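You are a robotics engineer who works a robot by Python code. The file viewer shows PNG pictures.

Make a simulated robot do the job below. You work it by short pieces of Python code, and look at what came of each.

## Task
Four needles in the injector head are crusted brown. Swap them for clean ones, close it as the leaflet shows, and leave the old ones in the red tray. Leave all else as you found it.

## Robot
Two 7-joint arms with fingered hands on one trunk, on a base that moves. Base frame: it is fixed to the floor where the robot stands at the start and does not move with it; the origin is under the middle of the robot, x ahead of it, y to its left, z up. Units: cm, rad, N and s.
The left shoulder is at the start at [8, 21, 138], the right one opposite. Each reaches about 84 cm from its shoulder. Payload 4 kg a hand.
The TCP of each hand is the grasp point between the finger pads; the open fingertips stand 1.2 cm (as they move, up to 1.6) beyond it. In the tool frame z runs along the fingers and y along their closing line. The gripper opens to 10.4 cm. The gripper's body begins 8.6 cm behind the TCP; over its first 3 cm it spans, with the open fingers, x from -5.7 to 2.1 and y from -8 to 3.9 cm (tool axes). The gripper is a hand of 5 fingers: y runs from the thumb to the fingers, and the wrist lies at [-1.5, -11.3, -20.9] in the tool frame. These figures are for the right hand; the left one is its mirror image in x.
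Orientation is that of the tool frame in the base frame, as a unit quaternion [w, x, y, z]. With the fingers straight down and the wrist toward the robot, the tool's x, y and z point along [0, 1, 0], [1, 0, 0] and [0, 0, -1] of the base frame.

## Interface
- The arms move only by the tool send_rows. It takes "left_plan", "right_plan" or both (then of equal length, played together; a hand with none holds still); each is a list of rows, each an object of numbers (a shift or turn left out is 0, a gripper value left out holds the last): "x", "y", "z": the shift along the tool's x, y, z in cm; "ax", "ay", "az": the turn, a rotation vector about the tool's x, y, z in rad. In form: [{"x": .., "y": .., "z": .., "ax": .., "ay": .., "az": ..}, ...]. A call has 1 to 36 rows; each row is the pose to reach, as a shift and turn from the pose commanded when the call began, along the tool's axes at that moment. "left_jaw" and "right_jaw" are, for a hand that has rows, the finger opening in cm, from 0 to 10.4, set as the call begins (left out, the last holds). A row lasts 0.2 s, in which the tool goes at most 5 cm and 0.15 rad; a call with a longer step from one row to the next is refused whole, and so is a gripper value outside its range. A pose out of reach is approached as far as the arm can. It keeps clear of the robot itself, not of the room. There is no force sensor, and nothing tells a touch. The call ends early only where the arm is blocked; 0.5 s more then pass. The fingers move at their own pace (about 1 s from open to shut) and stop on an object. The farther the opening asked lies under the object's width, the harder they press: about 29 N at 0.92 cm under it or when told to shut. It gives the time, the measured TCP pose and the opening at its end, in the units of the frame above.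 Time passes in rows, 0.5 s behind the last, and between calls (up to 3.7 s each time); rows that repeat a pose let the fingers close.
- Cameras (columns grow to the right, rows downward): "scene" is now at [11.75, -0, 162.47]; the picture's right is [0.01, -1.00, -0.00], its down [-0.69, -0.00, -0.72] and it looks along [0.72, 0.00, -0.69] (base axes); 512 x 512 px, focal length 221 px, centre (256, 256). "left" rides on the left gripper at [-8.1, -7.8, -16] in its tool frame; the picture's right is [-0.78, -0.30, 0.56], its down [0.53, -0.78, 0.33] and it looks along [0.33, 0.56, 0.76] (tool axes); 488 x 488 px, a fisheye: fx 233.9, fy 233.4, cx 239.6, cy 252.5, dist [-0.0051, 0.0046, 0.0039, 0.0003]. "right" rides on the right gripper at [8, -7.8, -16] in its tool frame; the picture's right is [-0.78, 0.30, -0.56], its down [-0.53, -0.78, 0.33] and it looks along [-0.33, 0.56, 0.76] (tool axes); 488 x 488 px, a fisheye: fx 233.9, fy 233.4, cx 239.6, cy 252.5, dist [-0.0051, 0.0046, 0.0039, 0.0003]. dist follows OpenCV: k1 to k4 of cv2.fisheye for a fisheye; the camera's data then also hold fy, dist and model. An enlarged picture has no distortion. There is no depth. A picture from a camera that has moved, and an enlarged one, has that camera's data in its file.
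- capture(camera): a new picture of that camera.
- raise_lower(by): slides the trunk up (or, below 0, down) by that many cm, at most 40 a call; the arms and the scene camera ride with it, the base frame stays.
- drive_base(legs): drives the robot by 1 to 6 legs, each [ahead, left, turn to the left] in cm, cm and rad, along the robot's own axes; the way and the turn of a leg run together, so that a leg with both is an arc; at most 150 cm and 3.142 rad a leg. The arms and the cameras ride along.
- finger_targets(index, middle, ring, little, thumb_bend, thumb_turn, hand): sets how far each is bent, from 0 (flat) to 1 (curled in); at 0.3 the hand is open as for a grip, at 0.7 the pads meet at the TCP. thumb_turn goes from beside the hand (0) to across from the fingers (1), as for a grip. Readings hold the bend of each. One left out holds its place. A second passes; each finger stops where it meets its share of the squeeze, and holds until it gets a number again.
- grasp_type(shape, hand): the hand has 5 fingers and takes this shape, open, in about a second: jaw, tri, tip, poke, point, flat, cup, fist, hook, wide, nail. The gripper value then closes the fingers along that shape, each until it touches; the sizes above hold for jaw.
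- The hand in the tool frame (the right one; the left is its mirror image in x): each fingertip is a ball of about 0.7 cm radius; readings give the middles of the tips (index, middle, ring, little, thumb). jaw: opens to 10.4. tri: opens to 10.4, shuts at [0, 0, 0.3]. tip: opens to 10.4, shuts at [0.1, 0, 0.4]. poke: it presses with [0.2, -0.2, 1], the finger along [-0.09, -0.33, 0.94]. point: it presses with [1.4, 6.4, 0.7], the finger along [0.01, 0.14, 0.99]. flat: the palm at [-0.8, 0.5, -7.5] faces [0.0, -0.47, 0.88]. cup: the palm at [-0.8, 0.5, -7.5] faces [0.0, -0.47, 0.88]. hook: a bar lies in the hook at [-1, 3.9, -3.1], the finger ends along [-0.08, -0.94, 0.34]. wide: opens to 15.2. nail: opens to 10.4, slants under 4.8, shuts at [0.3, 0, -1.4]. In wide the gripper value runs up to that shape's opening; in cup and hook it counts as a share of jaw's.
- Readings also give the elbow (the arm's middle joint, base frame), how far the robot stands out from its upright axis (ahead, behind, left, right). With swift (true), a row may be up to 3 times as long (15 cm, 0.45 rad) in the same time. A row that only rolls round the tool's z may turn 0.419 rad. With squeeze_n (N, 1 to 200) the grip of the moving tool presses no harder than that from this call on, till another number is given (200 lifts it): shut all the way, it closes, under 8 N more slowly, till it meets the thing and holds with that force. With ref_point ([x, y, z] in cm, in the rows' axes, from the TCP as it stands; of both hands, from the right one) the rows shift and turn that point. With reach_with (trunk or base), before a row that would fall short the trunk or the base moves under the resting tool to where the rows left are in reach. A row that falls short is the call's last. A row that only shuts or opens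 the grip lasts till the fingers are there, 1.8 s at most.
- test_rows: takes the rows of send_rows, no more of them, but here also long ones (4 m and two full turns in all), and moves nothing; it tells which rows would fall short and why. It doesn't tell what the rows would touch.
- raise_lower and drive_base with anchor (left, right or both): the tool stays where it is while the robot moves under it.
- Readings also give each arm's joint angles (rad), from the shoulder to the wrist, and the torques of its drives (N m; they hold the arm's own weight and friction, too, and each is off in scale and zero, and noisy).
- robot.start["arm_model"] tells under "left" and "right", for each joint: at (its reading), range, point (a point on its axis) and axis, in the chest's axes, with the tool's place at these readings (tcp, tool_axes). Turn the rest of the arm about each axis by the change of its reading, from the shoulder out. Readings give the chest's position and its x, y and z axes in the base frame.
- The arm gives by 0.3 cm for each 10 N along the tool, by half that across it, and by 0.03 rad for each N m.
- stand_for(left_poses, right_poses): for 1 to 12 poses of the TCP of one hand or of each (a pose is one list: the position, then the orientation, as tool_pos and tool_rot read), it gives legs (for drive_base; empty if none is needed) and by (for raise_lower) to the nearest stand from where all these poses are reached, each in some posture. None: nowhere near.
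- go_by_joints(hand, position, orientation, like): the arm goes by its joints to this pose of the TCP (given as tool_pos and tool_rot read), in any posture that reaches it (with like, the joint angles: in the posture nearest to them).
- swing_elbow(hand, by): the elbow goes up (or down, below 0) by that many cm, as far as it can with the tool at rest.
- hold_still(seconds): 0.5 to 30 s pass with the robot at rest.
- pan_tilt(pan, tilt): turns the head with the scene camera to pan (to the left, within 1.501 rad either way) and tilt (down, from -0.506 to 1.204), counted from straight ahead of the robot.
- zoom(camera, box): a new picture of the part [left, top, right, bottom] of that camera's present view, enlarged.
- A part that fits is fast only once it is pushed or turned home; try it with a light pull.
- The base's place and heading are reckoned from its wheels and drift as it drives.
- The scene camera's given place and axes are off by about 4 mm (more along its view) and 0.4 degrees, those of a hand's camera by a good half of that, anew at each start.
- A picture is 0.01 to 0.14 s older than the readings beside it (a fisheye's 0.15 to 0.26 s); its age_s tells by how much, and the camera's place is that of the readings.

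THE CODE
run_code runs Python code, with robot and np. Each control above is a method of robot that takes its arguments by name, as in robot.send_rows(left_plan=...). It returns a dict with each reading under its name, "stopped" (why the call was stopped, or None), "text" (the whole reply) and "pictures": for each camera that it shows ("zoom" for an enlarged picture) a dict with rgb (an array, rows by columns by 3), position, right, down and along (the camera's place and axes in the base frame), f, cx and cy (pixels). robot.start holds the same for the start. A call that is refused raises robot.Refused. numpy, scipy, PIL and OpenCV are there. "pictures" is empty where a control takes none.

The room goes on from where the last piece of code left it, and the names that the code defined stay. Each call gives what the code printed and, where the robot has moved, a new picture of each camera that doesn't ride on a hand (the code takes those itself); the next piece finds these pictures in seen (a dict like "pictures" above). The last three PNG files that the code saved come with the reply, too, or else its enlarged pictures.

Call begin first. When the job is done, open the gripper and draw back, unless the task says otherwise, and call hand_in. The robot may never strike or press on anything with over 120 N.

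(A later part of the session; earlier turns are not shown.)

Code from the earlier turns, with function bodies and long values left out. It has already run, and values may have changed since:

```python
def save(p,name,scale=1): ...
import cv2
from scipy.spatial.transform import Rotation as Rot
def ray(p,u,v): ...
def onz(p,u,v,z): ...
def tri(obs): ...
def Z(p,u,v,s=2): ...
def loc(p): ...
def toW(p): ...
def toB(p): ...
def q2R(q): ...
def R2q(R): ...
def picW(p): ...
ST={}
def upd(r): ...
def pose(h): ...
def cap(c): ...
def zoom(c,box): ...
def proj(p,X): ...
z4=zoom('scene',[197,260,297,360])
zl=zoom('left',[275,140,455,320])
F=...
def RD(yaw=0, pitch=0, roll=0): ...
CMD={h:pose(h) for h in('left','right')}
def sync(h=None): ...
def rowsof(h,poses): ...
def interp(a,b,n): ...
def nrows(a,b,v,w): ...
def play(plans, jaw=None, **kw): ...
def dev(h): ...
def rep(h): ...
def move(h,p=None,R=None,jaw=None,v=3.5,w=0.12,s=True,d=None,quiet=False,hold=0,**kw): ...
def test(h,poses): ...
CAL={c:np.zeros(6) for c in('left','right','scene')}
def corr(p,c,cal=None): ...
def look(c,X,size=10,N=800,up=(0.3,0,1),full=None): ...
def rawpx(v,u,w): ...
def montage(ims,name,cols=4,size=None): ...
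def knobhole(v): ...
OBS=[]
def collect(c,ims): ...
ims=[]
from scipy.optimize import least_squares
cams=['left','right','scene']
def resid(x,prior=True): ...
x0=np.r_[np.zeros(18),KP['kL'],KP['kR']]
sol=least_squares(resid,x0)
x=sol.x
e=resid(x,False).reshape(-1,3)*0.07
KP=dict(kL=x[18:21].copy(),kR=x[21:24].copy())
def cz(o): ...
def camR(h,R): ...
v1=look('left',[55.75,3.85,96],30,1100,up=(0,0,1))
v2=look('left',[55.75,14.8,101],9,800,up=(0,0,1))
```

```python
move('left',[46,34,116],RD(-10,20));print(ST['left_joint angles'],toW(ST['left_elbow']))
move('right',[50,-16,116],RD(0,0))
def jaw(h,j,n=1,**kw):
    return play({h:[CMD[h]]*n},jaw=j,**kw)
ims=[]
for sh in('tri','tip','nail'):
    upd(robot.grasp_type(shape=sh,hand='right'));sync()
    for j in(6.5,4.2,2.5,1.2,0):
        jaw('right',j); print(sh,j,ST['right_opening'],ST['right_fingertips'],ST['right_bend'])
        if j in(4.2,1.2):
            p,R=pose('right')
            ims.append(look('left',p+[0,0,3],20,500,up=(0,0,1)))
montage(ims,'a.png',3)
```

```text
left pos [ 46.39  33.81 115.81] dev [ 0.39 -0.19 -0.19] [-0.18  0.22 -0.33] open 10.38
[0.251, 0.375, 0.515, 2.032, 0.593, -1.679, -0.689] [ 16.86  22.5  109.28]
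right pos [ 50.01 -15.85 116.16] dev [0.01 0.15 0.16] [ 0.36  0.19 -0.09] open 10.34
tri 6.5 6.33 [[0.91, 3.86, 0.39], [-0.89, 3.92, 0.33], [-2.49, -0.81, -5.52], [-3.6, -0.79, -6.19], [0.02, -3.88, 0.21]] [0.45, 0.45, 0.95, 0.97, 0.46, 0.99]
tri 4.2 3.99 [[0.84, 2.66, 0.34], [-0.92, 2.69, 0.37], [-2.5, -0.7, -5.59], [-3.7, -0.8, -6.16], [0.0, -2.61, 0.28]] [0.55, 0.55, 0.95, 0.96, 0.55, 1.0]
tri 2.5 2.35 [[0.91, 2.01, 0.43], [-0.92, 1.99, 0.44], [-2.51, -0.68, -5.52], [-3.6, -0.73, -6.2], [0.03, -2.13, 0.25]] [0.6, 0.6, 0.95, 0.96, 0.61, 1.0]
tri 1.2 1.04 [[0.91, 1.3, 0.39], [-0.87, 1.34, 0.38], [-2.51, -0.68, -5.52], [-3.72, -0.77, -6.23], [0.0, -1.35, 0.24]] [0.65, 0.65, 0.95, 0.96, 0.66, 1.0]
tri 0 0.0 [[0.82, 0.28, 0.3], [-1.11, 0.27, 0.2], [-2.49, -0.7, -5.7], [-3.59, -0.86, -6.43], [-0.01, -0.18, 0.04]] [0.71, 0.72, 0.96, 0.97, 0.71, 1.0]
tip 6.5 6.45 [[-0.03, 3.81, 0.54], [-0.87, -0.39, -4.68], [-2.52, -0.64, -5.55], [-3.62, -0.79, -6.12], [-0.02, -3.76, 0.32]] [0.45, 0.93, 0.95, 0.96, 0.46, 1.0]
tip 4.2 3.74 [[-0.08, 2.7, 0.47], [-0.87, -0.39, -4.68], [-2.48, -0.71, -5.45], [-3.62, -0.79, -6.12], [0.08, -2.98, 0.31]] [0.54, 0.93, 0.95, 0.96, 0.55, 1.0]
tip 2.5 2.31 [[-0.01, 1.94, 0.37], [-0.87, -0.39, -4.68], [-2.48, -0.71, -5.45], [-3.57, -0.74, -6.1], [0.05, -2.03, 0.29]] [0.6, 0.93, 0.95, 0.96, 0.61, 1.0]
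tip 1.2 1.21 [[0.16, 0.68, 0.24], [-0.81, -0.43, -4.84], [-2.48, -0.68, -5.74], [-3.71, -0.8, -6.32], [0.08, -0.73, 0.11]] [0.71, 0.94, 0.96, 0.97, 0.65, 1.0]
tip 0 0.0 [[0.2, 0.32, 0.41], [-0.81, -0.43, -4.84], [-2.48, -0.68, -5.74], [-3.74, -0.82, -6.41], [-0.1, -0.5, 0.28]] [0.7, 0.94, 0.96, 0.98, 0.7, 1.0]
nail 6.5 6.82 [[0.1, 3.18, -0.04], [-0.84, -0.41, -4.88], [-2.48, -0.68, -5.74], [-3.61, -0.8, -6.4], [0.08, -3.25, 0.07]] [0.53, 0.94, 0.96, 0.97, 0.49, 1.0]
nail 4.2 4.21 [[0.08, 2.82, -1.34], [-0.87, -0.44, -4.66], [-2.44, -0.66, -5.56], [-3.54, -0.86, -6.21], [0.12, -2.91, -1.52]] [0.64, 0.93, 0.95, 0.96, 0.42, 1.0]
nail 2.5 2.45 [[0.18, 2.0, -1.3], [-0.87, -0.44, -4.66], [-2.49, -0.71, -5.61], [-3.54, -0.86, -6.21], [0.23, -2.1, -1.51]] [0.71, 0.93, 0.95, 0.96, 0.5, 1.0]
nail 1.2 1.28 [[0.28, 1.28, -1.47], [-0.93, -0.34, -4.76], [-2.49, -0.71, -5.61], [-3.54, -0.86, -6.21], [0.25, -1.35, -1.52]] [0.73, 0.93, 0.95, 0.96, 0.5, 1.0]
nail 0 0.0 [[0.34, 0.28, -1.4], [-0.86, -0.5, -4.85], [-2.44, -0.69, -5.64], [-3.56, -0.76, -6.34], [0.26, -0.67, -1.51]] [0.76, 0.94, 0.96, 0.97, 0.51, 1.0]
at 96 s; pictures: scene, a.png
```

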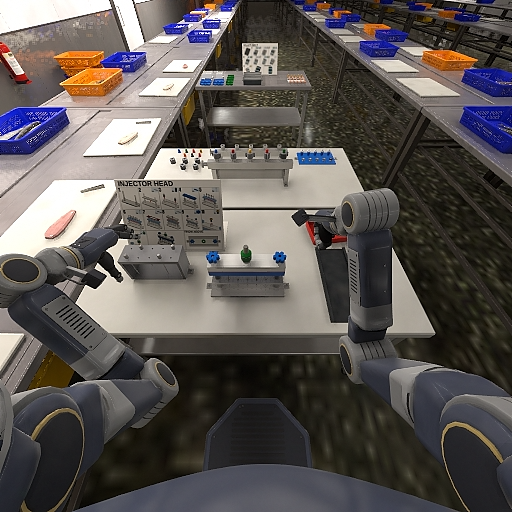

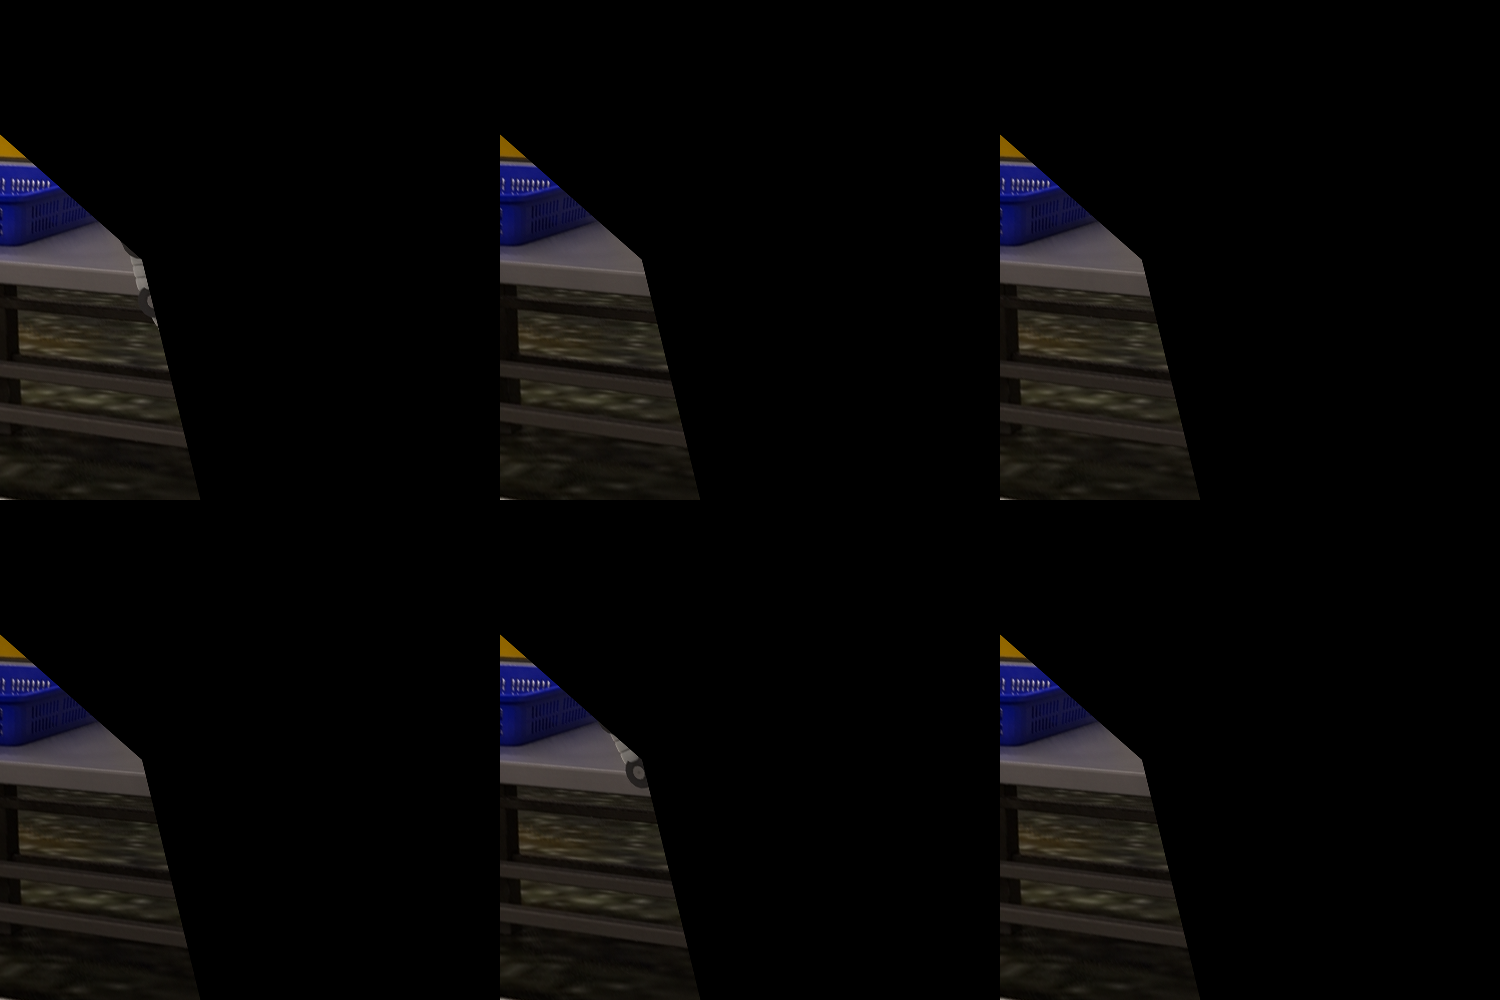

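```python
def obspose(h,X,psi,D,e,roll=0):
    X=np.array(X,float);ps=np.radians(psi);er=np.radians(e)
    cp=X-D*np.array([np.cos(er)*np.cos(ps),np.cos(er)*np.sin(ps),-np.sin(er)])
    R=RD(psi,45-e,roll)
    return cp-camR(h,R),R
upd(robot.grasp_type(shape='tip',hand='left'));sync();jaw('left',2.0,2)
move('right',[52,-8,116],RD(0,0))
p,R=obspose('left',[52,-8,118],-70,32,0);print(p)
move('left',p,R);print(ST['left_joint angles'],toW(ST['left_elbow']))
ims=[]
for sh,js in(('tri',(4.0,1.1)),('tip',(3.0,1.1)),('nail',(3.0,1.1))):
    upd(robot.grasp_type(shape=sh,hand='right'));sync()
    for j in js:
        jaw('right',j,5); print(sh,j,ST['right_opening'],ST['right_fingertips'])
        p,R=pose('right')
        ims.append(look('left',p+[0,0,2.5],12,500,up=(0,0,1)))
montage(ims,'a.png',3)
```

```text
right pos [ 52.16  -7.99 115.84] dev [ 0.16  0.01 -0.16] [-0.52 -0.24 -0.04] open 0.0
[ 54.42   9.03 112.2 ]
left pos [ 54.27   8.99 112.08] dev [-0.15 -0.03 -0.12] [0.2  0.23 0.13] open 2.12
[0.012, 0.508, 0.349, 1.3, 1.262, -1.6, -1.365] [ 20.51  20.52 110.88]
tri 4.0 4.04 [[0.91, 2.67, 0.37], [-0.95, 2.74, 0.35], [-2.54, -0.72, -5.54], [-3.6, -0.7, -6.23], [0.04, -2.78, 0.28]]
tri 1.1 1.21 [[0.92, 1.15, 0.46], [-0.98, 1.28, 0.33], [-2.54, -0.72, -5.54], [-3.6, -0.7, -6.23], [0.12, -1.35, 0.33]]
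tip 3.0 2.99 [[0.04, 2.17, 0.34], [-0.74, -0.37, -4.73], [-2.46, -0.57, -5.48], [-3.64, -0.76, -6.09], [0.0, -2.38, 0.26]]
tip 1.1 1.15 [[0.08, 1.22, 0.4], [-0.74, -0.37, -4.73], [-2.46, -0.57, -5.48], [-3.6, -0.8, -6.17], [0.02, -1.31, 0.27]]
nail 3.0 2.96 [[0.22, 2.18, -1.35], [-0.74, -0.37, -4.73], [-2.46, -0.57, -5.48], [-3.65, -0.8, -6.21], [0.18, -2.27, -1.48]]
nail 1.1 1.13 [[0.34, 1.31, -1.38], [-0.94, -0.4, -4.73], [-2.46, -0.57, -5.48], [-3.61, -0.81, -6.22], [0.29, -1.32, -1.43]]
at 120 s; pictures: scene, a.png
```

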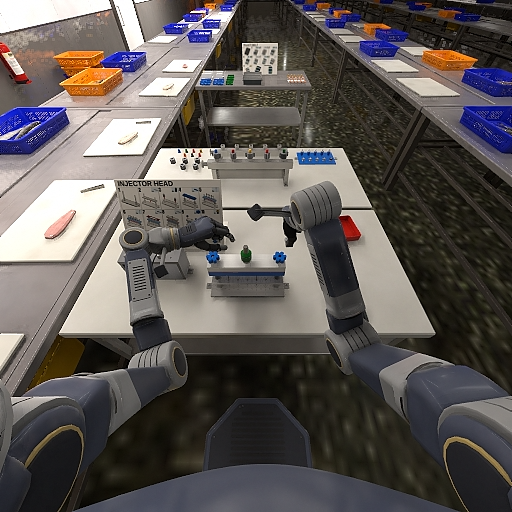

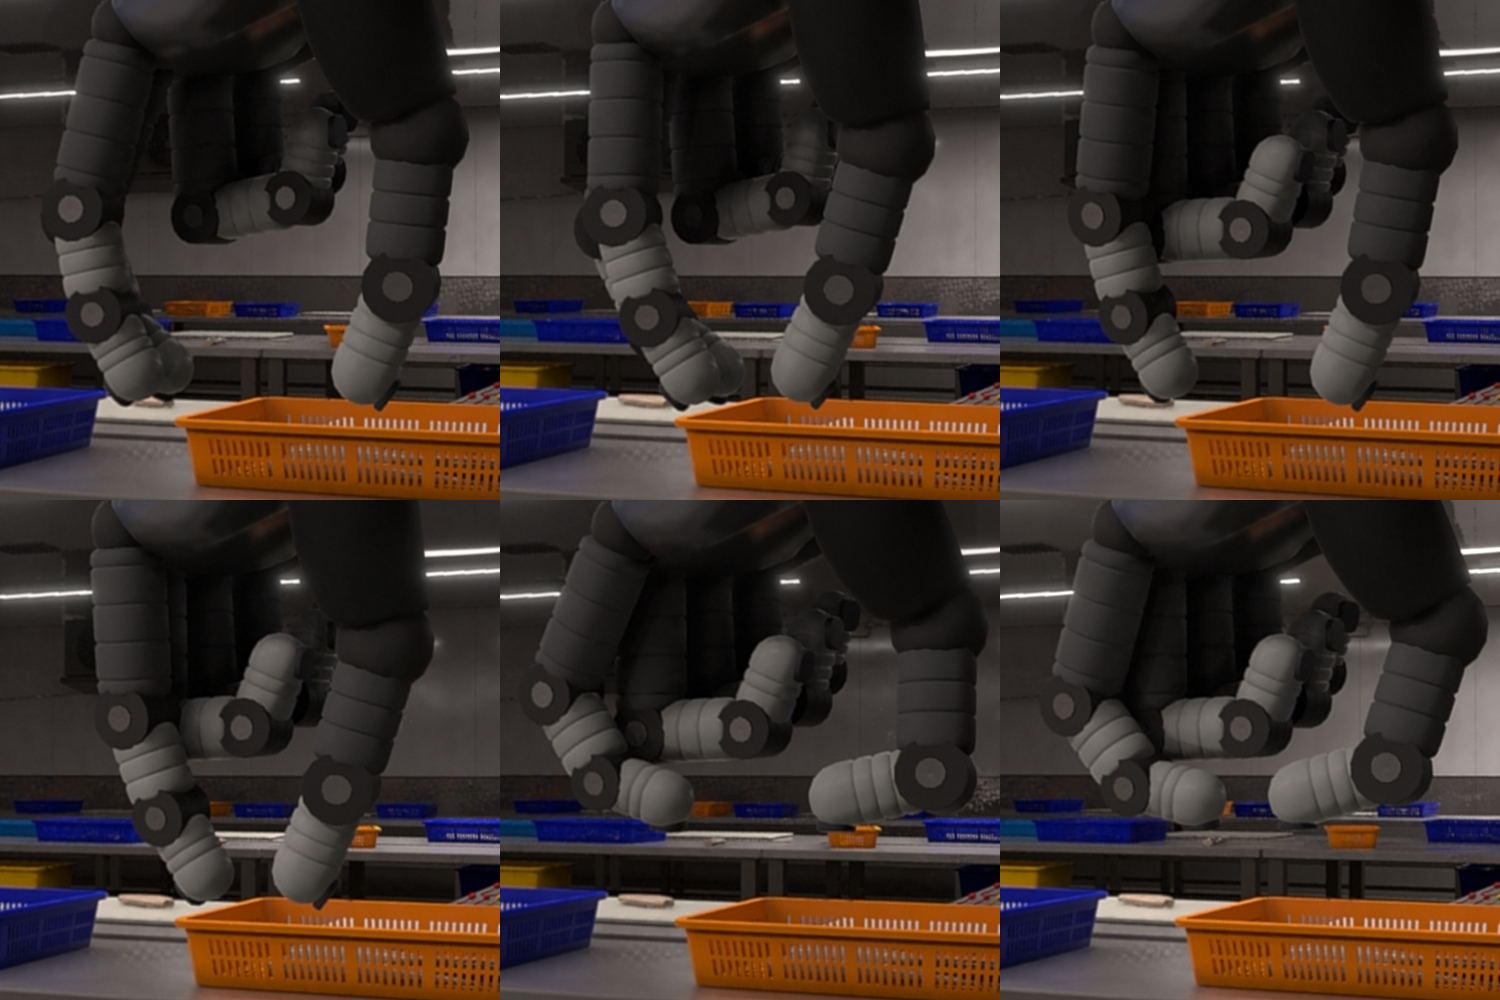

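```python
upd(robot.grasp_type(shape='tri',hand='right'));sync();jaw('right',6.5,4)
p,R=obspose('left',[55.7,-7.2,104],-40,36,8);print(p)
move('left',d=[-10,3,0]);move('left',p,R);print(ST['left_joint angles'],toW(ST['left_elbow']))
kR=KP['kR'];kL=KP['kL']
for yaws in ([0,-20,-40,-60,-80,-100,-120],[0,20,40,60,80,100,120,140,160,180]):
    print(test('right',[(np.array([kR[0],kR[1],103.6]),RD(y)) for y in yaws]))
```

```text
[ 45.75  11.73 100.93]
left pos [ 44.52  11.95 111.93] dev [0.15 0.15 0.12] [-0.07 -0.2  -0.07] open 2.12
left pos [ 45.56  11.79 101.03] dev [-0.18  0.06  0.1 ] [-0.12  0.16 -0.12] open 2.12
[-0.073, -0.175, 0.278, 1.745, 1.262, -0.93, -1.344] [  0.37  20.86 109.03]
every row is in reach
right fingertips at the last pose, as now bent (base frame): [[111.1, -11.7, 103.2], [110.3, -10.1, 103.3], [113.8, -6.6, 109.2], [113.4, -5.6, 109.9], [118.0, -7.3, 103.4]]
right hand would fall short: row 9, 10 (row 9: joint 4 at its end (1 is at the shoulder); short by 0.1 cm and 0.279 rad; no clear posture reaches the last pose from here; it does with the base 10.0 cm ahead and 0.0 to the left; it does with the tool turned by [-0.279, -0.436, 0.0] rad about the base axes; with reach_with the robot looks for a place from which the rows are in reach)
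right fingertips at the last pose, as now bent (base frame): [[110.5, -7.7, 103.3], [111.4, -6.2, 103.3], [116.2, -7.5, 109.2], [116.9, -6.6, 109.9], [117.7, -11.4, 103.4]]
at 125 s; pictures: scene
```

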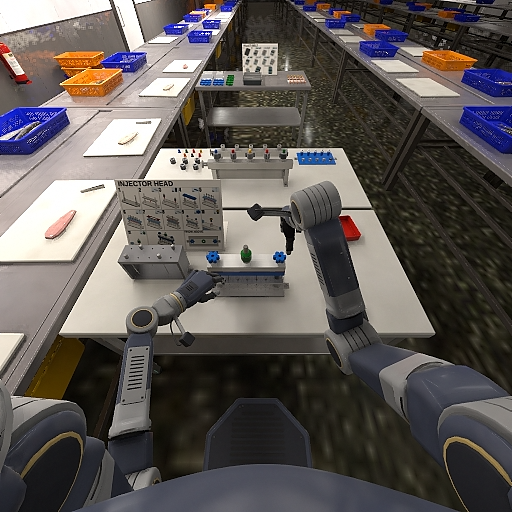

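```python
def goto(h,p,R=None,tol=0.07,it=2,**kw):
    R=CMD[h][1] if R is None else R
    r=move(h,p,R,quiet=True,**kw)
    kw.pop('jaw',None);kw.pop('s',None)
    for i in range(it):
        if r.get('stopped'): break
        pp,RR=pose(h)
        if np.linalg.norm(pp-p)<tol*2 and Rot.from_matrix(RR.T@R).magnitude()<0.008: break
        r=move(h,p,R,quiet=True,**kw)
    rep(h);return r
goto('right',[kR[0],kR[1],108],RD(0))
goto('right',[kR[0],kR[1],103.6],RD(0),v=1.5)
a=look('left',[kR[0],kR[1],103.5],12,700,up=(0,0,1));b=look('right',[kR[0],kR[1],103.5],12,700)
montage([a,b],'a.png')
```

```text
right pos [ 55.79  -7.12 107.83] dev [ 0.06  0.06 -0.17] [ 0.15 -0.21 -0.09] open 6.55
right pos [ 55.75  -7.27 103.51] dev [ 0.03 -0.1  -0.09] [-0.31 -0.09 -0.04] open 6.55
at 129 s; pictures: scene, a.png
```

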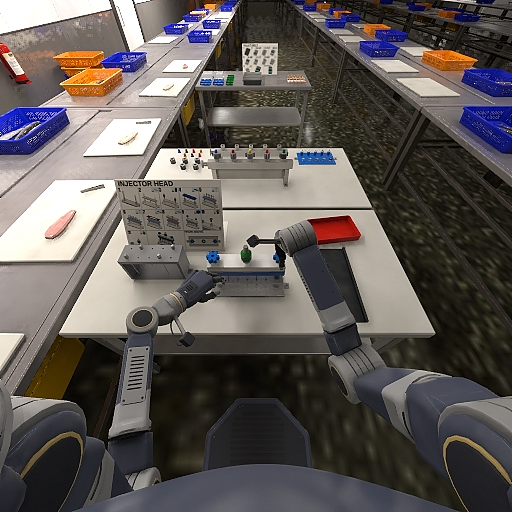

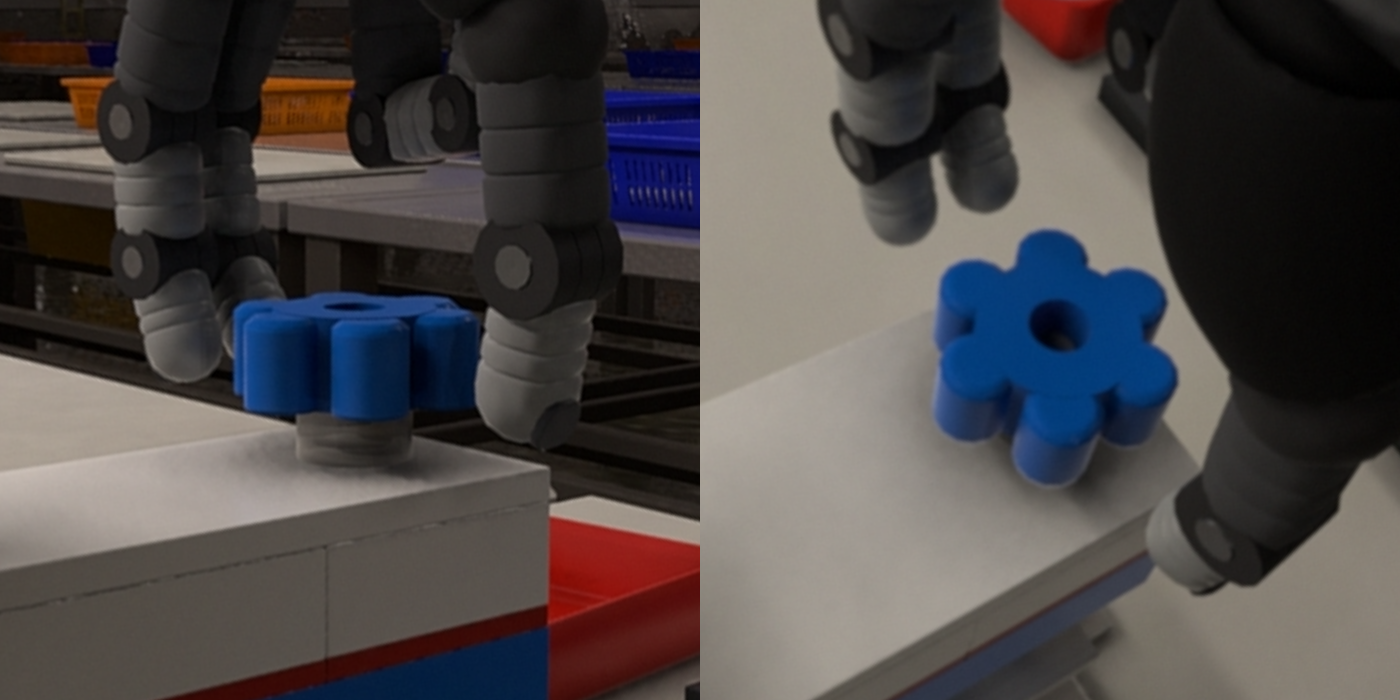

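```python
def tips(h): return np.array(ST[h+'_fingertips'])[[0,1,4]]
def turn(h,deg,dz=0,step=8,hold=1,**kw):
    p,R=CMD[h];n=max(1,int(np.ceil(abs(deg)/step)))
    ps=[(p+[0,0,dz*i/n],Rot.from_euler('z',deg*i/n,degrees=True).as_matrix()@R) for i in range(1,n+1)]
    return play({h:ps+[ps[-1]]*hold},**kw)
CMD['right']=(np.array([kR[0],kR[1],103.6]),RD(0))
jaw('right',0,6,squeeze_n=20);rep('right');print(tips('right'))
ims=[look('left',[kR[0],kR[1],103.5],9,500,up=(0,0,1)),look('right',[kR[0],kR[1],103.5],9,500)]
for i in range(2):
    turn('right',30,step=5);rep('right');print(tips('right'),ST['right_joint torques'])
    ims+=[look('left',[kR[0],kR[1],103.5],9,500,up=(0,0,1)),look('right',[kR[0],kR[1],103.5],9,500)]
montage(ims[::2]+ims[1::2],'a.png',3)
```

```text
right pos [ 55.83  -7.17 103.54] dev [ 0.11  0.   -0.06] [-0.21 -0.15 -0.19] open 2.91
[[ 0.75  2.22  0.33]
 [-0.91  2.19  0.43]
 [ 0.08 -2.42  0.2 ]]
right pos [ 55.93  -7.13 103.6 ] dev [ 0.2   0.04 -0.  ] [ 0.25  0.06 -0.06] open 2.9
[[ 0.82  2.14  0.44]
 [-0.91  2.19  0.43]
 [ 0.05 -2.3   0.32]] [1.77, 9.31, 0.73, 5.16, -0.28, -0.65, -0.22]
right pos [ 55.94  -6.98 103.49] dev [ 0.21  0.19 -0.11] [ 0.23 -0.11  0.  ] open 2.9
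[[ 0.82  2.14  0.44]
 [-0.87  2.29  0.42]
 [ 0.05 -2.3   0.32]] [2.46, 11.5, 0.96, 4.92, -0.31, -0.45, -0.18]
at 135 s; pictures: scene, a.png
```

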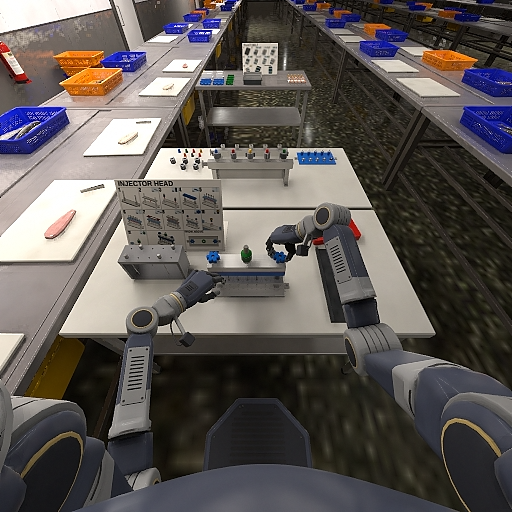

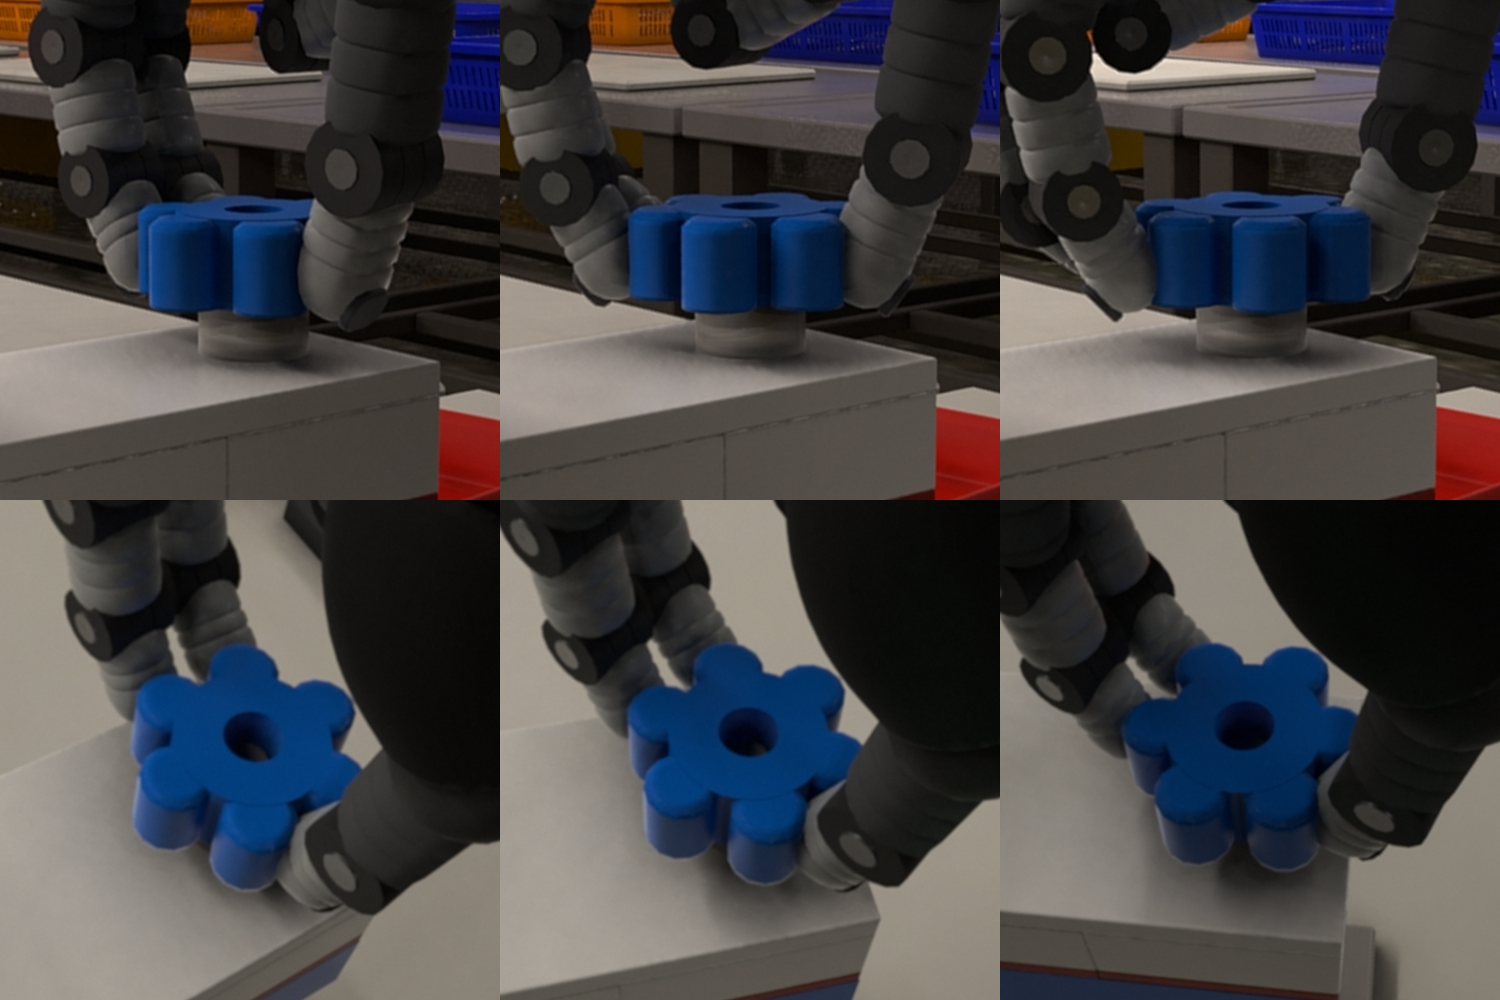

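```python
def kview(k,z=102.8,c='left',size=6): return look(c,[k[0],k[1],z],size,500,up=(0,0,1))
ims=[kview(kR)]
turn('right',60,step=6);rep('right');ims.append(kview(kR))
jaw('right',6.2,4);ims.append(kview(kR))
turn('right',-180,step=8.4);goto('right',[kR[0],kR[1],103.7],RD(-60));print(ST['right_joint angles'])
ims.append(kview(kR))
jaw('right',0,6);rep('right')
turn('right',90,step=7);rep('right');ims.append(kview(kR))
turn('right',90,step=7);rep('right');ims.append(kview(kR))
montage(ims,'a.png',3)
```

```text
right pos [ 55.77  -6.97 103.62] dev [0.05 0.2  0.02] [ 0.31  0.59 -0.21] open 2.91
right pos [ 55.76  -7.12 103.62] dev [ 0.04  0.05 -0.08] [0.   0.   0.14] open 6.13
[-0.391, 0.749, -0.218, 1.114, -0.518, -1.827, 1.456]
right pos [ 55.71  -7.18 103.61] dev [-0.02 -0.01 -0.09] [0.   0.   0.14] open 3.22
right pos [ 55.88  -7.06 103.75] dev [0.15 0.12 0.05] [ 0.22 -0.05 -0.14] open 3.01
right pos [ 55.63  -6.93 103.63] dev [-0.09  0.24 -0.07] [0.43 0.4  0.02] open 3.04
at 154 s; pictures: scene, a.png
```

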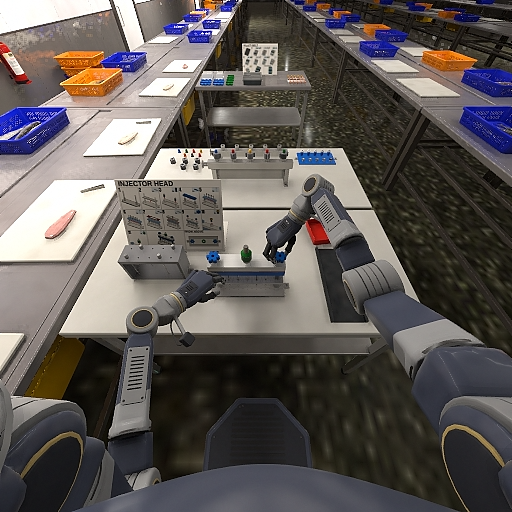

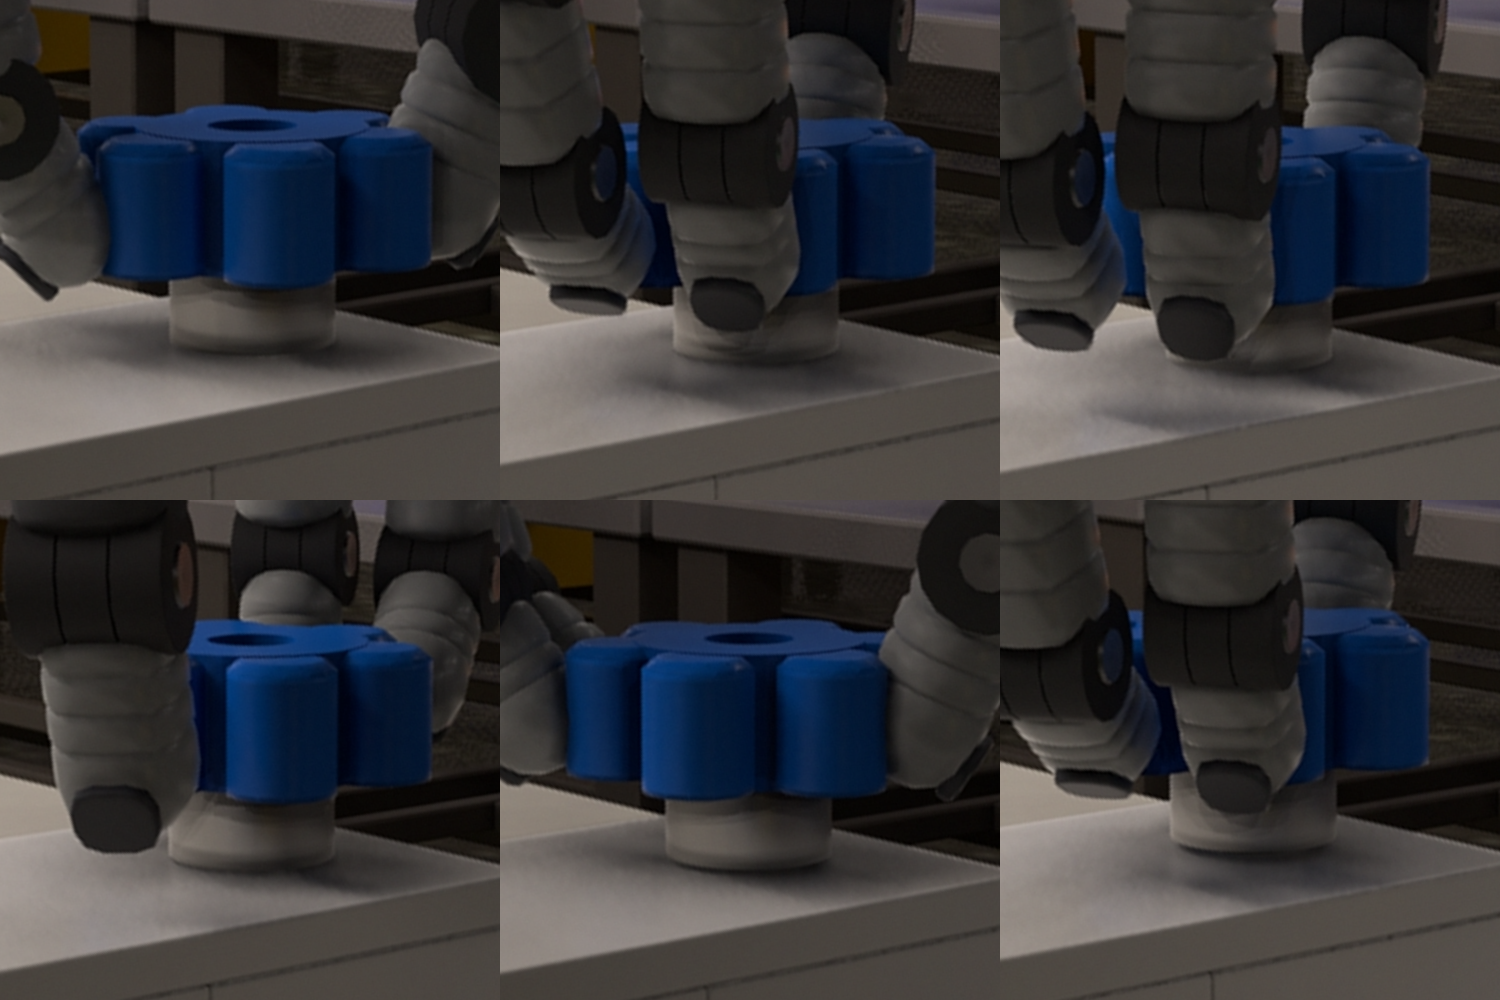

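```python
def bluebot(v):
    im=v['rgb'].astype(float);m=(im[...,2]>2*im[...,0]+15)
    n,lab,st,_=cv2.connectedComponentsWithStats(m.astype(np.uint8));i=1+np.argmax(st[1:,4])
    return st[i,1],st[i,1]+st[i,3]
def stroke(h,k,z,y0,y1,dz=0.08,op=6.2):
    jaw(h,op,4)
    cur=np.degrees(np.arctan2(CMD[h][1][1,1],CMD[h][1][0,1]))
    turn(h,y0-cur,step=8.4);goto(h,[k[0],k[1],z],RD(y0))
    jaw(h,0,6,squeeze_n=20)
    return turn(h,y1-y0,dz=dz,step=7.5)
ims=[];tot=300
z=103.75
for i in range(2):
    stroke('right',kR,z,-60,120);tot+=180;rep('right');ims.append(kview(kR));print(tot,bluebot(ims[-1]))
    move('right',d=[0,0,0.3],s=False,hold=1);ims.append(kview(kR));print('pull',bluebot(ims[-1]))
    move('right',d=[0,0,-0.3],s=False);z+=0.08
montage(ims,'a.png',2)
```

```text
right pos [ 55.75  -7.23 103.76] dev [ 0.03 -0.06  0.01] [0.19 0.12 0.14] open 6.12
right pos [ 55.44  -6.99 103.96] dev [-0.29  0.19  0.13] [0.46 0.56 0.37] open 3.03
480 (np.int32(103), np.int32(278))
right pos [ 55.44  -7.01 104.  ] dev [-0.28  0.16 -0.13] [0.27 0.44 0.6 ] open 2.97
pull (np.int32(100), np.int32(275))
right pos [ 55.47  -6.99 103.96] dev [-0.26  0.18  0.13] [0.27 0.44 0.6 ] open 2.96
right pos [ 55.87  -7.23 104.12] dev [ 0.15 -0.06  0.29] [-0.47  0.11 -0.21] open 6.13
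right pos [ 55.53  -7.08 104.09] dev [-0.2   0.09  0.18] [-0.22  0.13 -0.09] open 3.18
660 (np.int32(99), np.int32(273))
right pos [ 55.52  -7.09 104.11] dev [-0.21  0.08 -0.1 ] [-0.38  0.17  0.02] open 3.24
pull (np.int32(97), np.int32(271))
right pos [ 55.52  -7.09 104.09] dev [-0.21  0.08  0.18] [-0.28  0.23  0.14] open 3.24
at 188 s; pictures: scene, a.png
```

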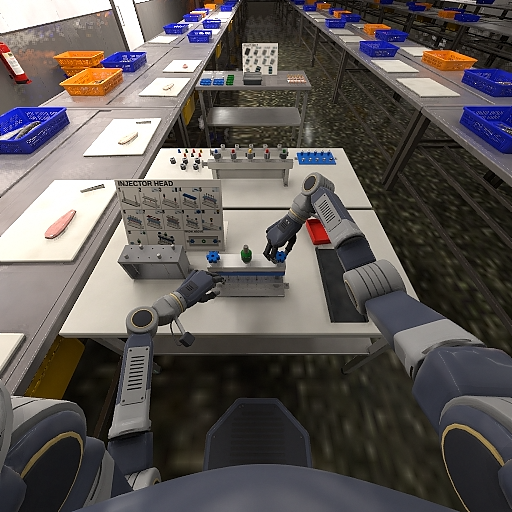

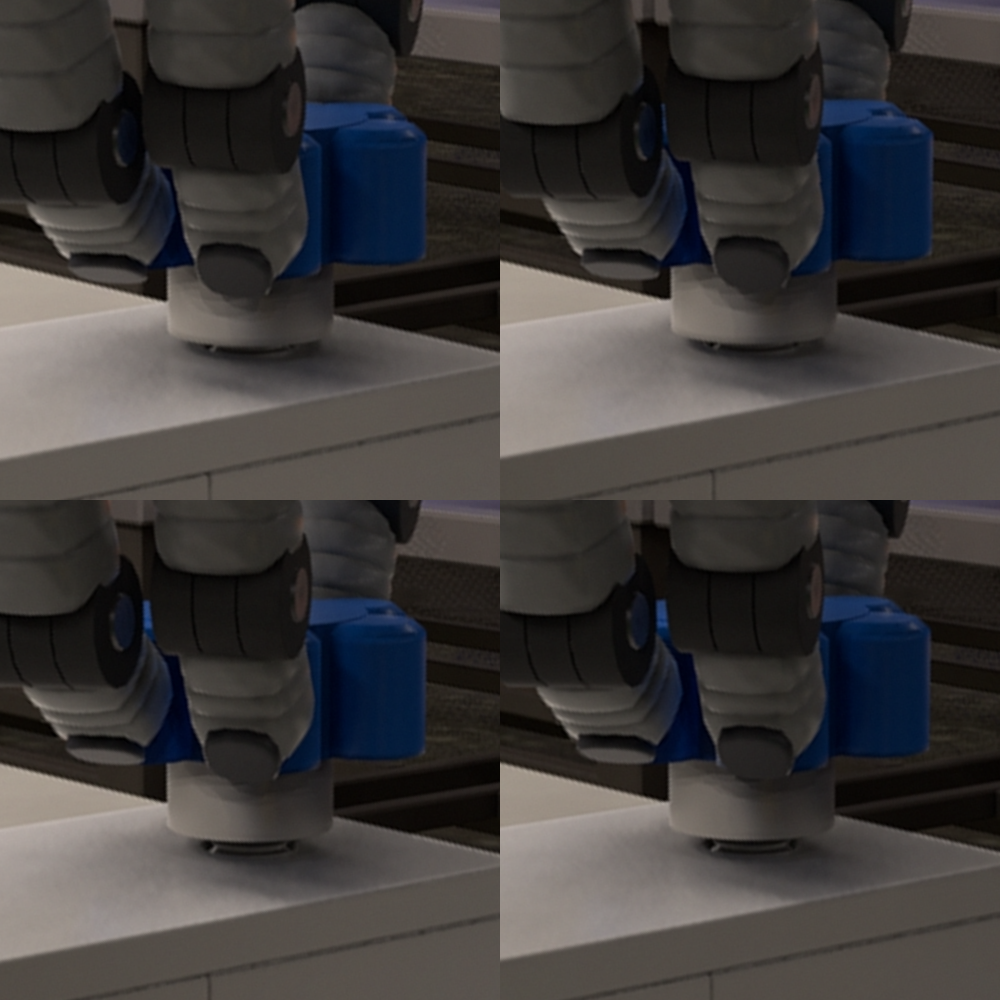

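```python
import time
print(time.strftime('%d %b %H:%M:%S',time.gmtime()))
def pulltest(h,d=0.35):
    z0=pose(h)[0][2];move(h,d=[0,0,d],s=False,hold=1,quiet=True);z1=pose(h)[0][2]
    move(h,d=[0,0,-d],s=False,quiet=True);return z1-z0
ims=[]
for i in range(6):
    z=103.6+0.15*tot/360
    r=stroke('right',kR,z,-60,120);tot+=180;rep('right');ims.append(kview(kR))
    dz=pulltest('right');print(tot,bluebot(ims[-1]),'pull',dz)
    if dz>0.2 or r['stopped']: break
montage(ims,'a.png',3)
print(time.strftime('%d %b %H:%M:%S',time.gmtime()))
```

```text
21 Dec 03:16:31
right pos [ 55.72  -7.12 103.82] dev [-0.    0.05 -0.06] [-0.18  0.29 -0.09] open 6.37
right pos [ 55.64  -6.97 103.97] dev [-0.08  0.2   0.01] [ 0.07  0.32 -0.44] open 2.86
840 (np.int32(92), np.int32(264)) pull 0.04999999999999716
right pos [ 55.77  -7.22 103.81] dev [ 0.05 -0.05 -0.14] [-0.24  0.39  0.14] open 6.17
right pos [ 55.54  -7.1  103.86] dev [-0.19  0.07 -0.17] [ 0.41 -0.01  0.37] open 2.98
1020 (np.int32(85), np.int32(256)) pull 0.030000000000001137
right pos [ 55.76  -7.35 104.23] dev [ 0.04 -0.18  0.2 ] [-0.1  -0.06 -0.09] open 6.26
right pos [ 55.47  -7.01 104.2 ] dev [-0.26  0.16  0.09] [0.29 0.18 0.02] open 2.91
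1200 (np.int32(78), np.int32(251)) pull 0.030000000000001137
right pos [ 55.68  -7.3  104.18] dev [-0.05 -0.12  0.08] [ 0.22 -0.13 -0.09] open 6.13
right pos [ 55.5   -7.06 104.19] dev [-0.22  0.11  0.01] [ 0.28 -0.23  0.02] open 3.13
1380 (np.int32(72), np.int32(244)) pull 0.04000000000000625
right pos [ 55.68  -7.2  104.34] dev [-0.04 -0.02  0.16] [ 0.17  0.38 -0.21] open 6.08
right pos [ 55.65  -6.94 104.52] dev [-0.08  0.23  0.26] [ 0.31  0.59 -0.21] open 3.14
1560 (np.int32(70), np.int32(237)) pull 0.0799999999999983
right pos [ 55.71  -7.3  104.28] dev [-0.01 -0.12  0.03] [-0.35 -0.08  0.25] open 6.17
right pos [ 55.63  -6.91 104.48] dev [-0.1   0.26  0.15] [0.29 0.18 0.02] open 3.02
1740 (np.int32(62), np.int32(228)) pull 0.01999999999999602
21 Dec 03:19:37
at 294 s; pictures: scene, a.png
```

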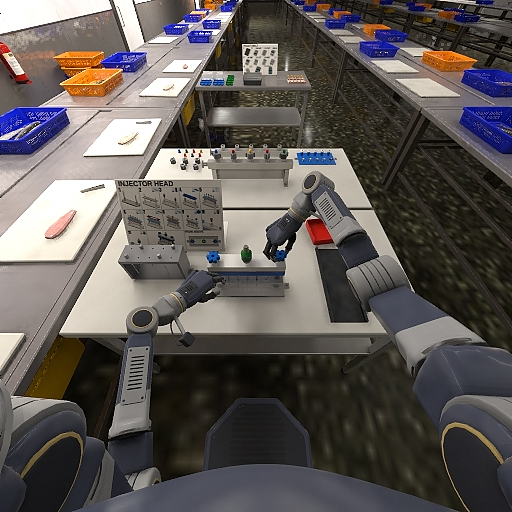

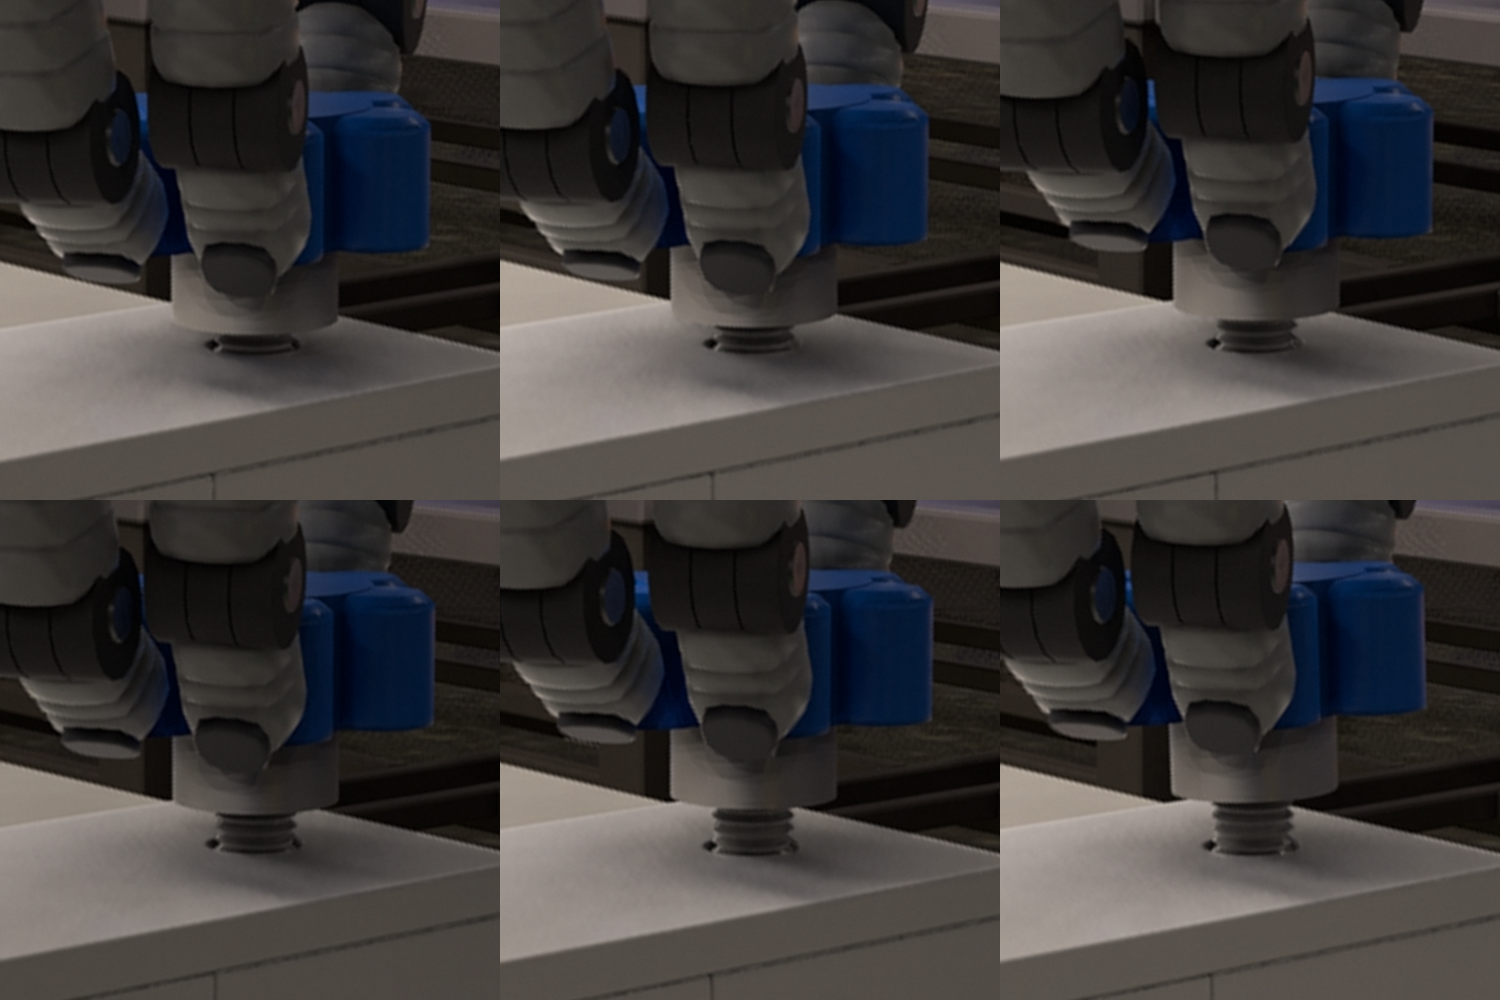

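```python
ims=[]
for i in range(6):
    z=103.6+0.15*tot/360
    r=stroke('right',kR,z,-60,120);tot+=180;rep('right');ims.append(kview(kR,103.3))
    dz=pulltest('right');print(tot,bluebot(ims[-1]),'pull',dz)
    if dz>0.17 or r['stopped']: break
montage(ims,'a.png',3)
```

```text
right pos [ 55.81  -7.15 104.25] dev [ 0.08  0.02 -0.08] [-0.19 -0.12  0.02] open 6.1
right pos [ 55.58  -7.05 104.52] dev [-0.14  0.13  0.11] [0.52 0.46 0.37] open 3.0
1920 (np.int32(98), np.int32(253)) pull 0.10000000000000853
right pos [ 55.9   -7.2  104.32] dev [ 0.18 -0.02 -0.08] [ 0.    0.   -0.09] open 6.17
right pos [ 55.61  -7.15 104.59] dev [-0.12  0.02  0.11] [0.43 0.4  0.14] open 2.88
2100 (np.int32(94), np.int32(252)) pull 0.060000000000002274
right pos [ 55.78  -7.37 104.33] dev [ 0.06 -0.2  -0.15] [-0.16  0.04  0.02] open 6.24
right pos [ 55.7   -7.15 104.45] dev [-0.02  0.02 -0.11] [ 0.38 -0.17 -0.09] open 2.93
2280 (np.int32(112), np.int32(267)) pull 0.3199999999999932
at 345 s; pictures: scene, a.png
```

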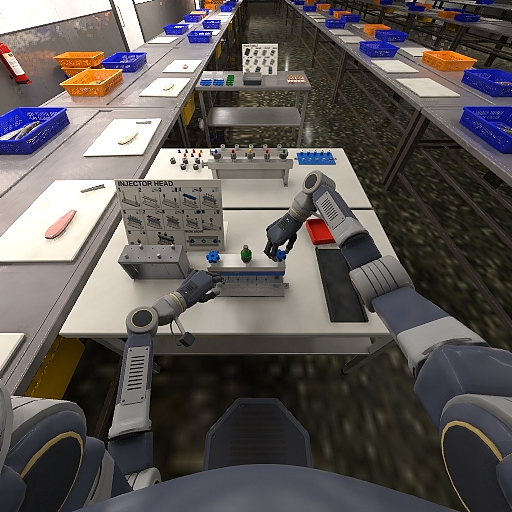

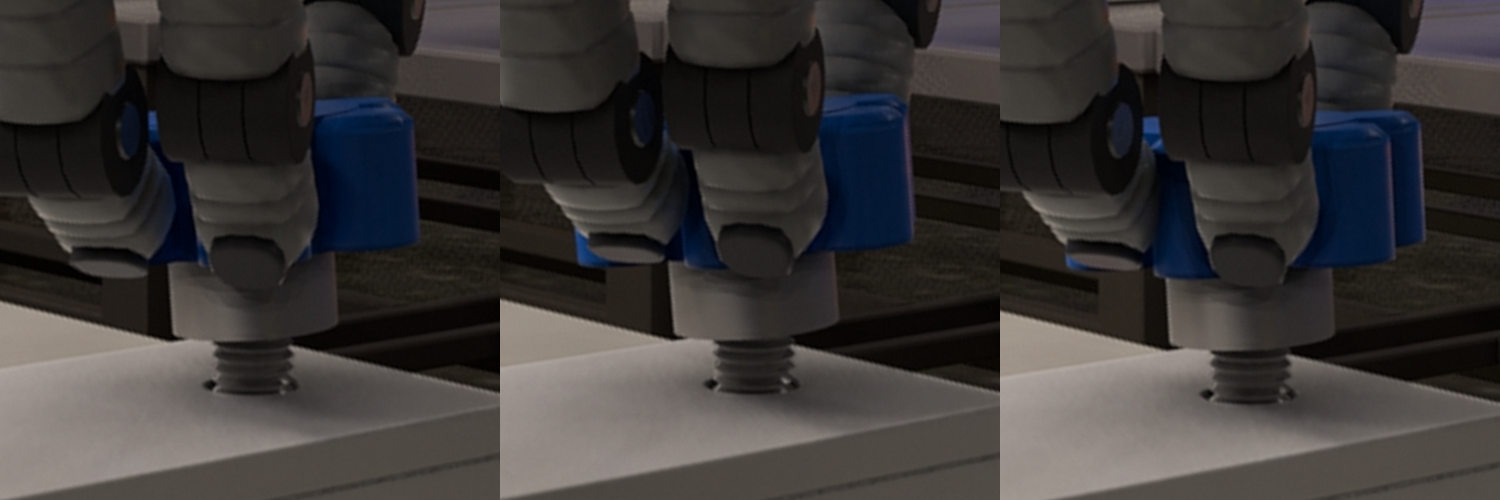

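```python
ims=[]
for i in range(3):
    move('right',d=[0,0,0.5],s=False,v=0.25,hold=1);ims.append(kview(kR,103.8))
    if dev('right')[0][2]<-0.35: break
montage(ims,'a.png',3);print(tips('right'))
```

```text
right pos [ 55.7   -7.03 104.9 ] dev [-0.02  0.15 -0.16] [-0.1  -0.06  0.25] open 2.9
right pos [ 55.82  -7.14 105.36] dev [ 0.1   0.03 -0.2 ] [ 0.06 -0.1   0.02] open 2.92
right pos [ 55.78  -7.16 106.01] dev [ 0.05  0.01 -0.05] [-0.23 -0.28  0.02] open 2.89
[[ 1.02  2.    0.39]
 [-0.88  1.94  0.37]
 [-0.2  -2.67  0.26]]
at 347 s; pictures: scene, a.png
```

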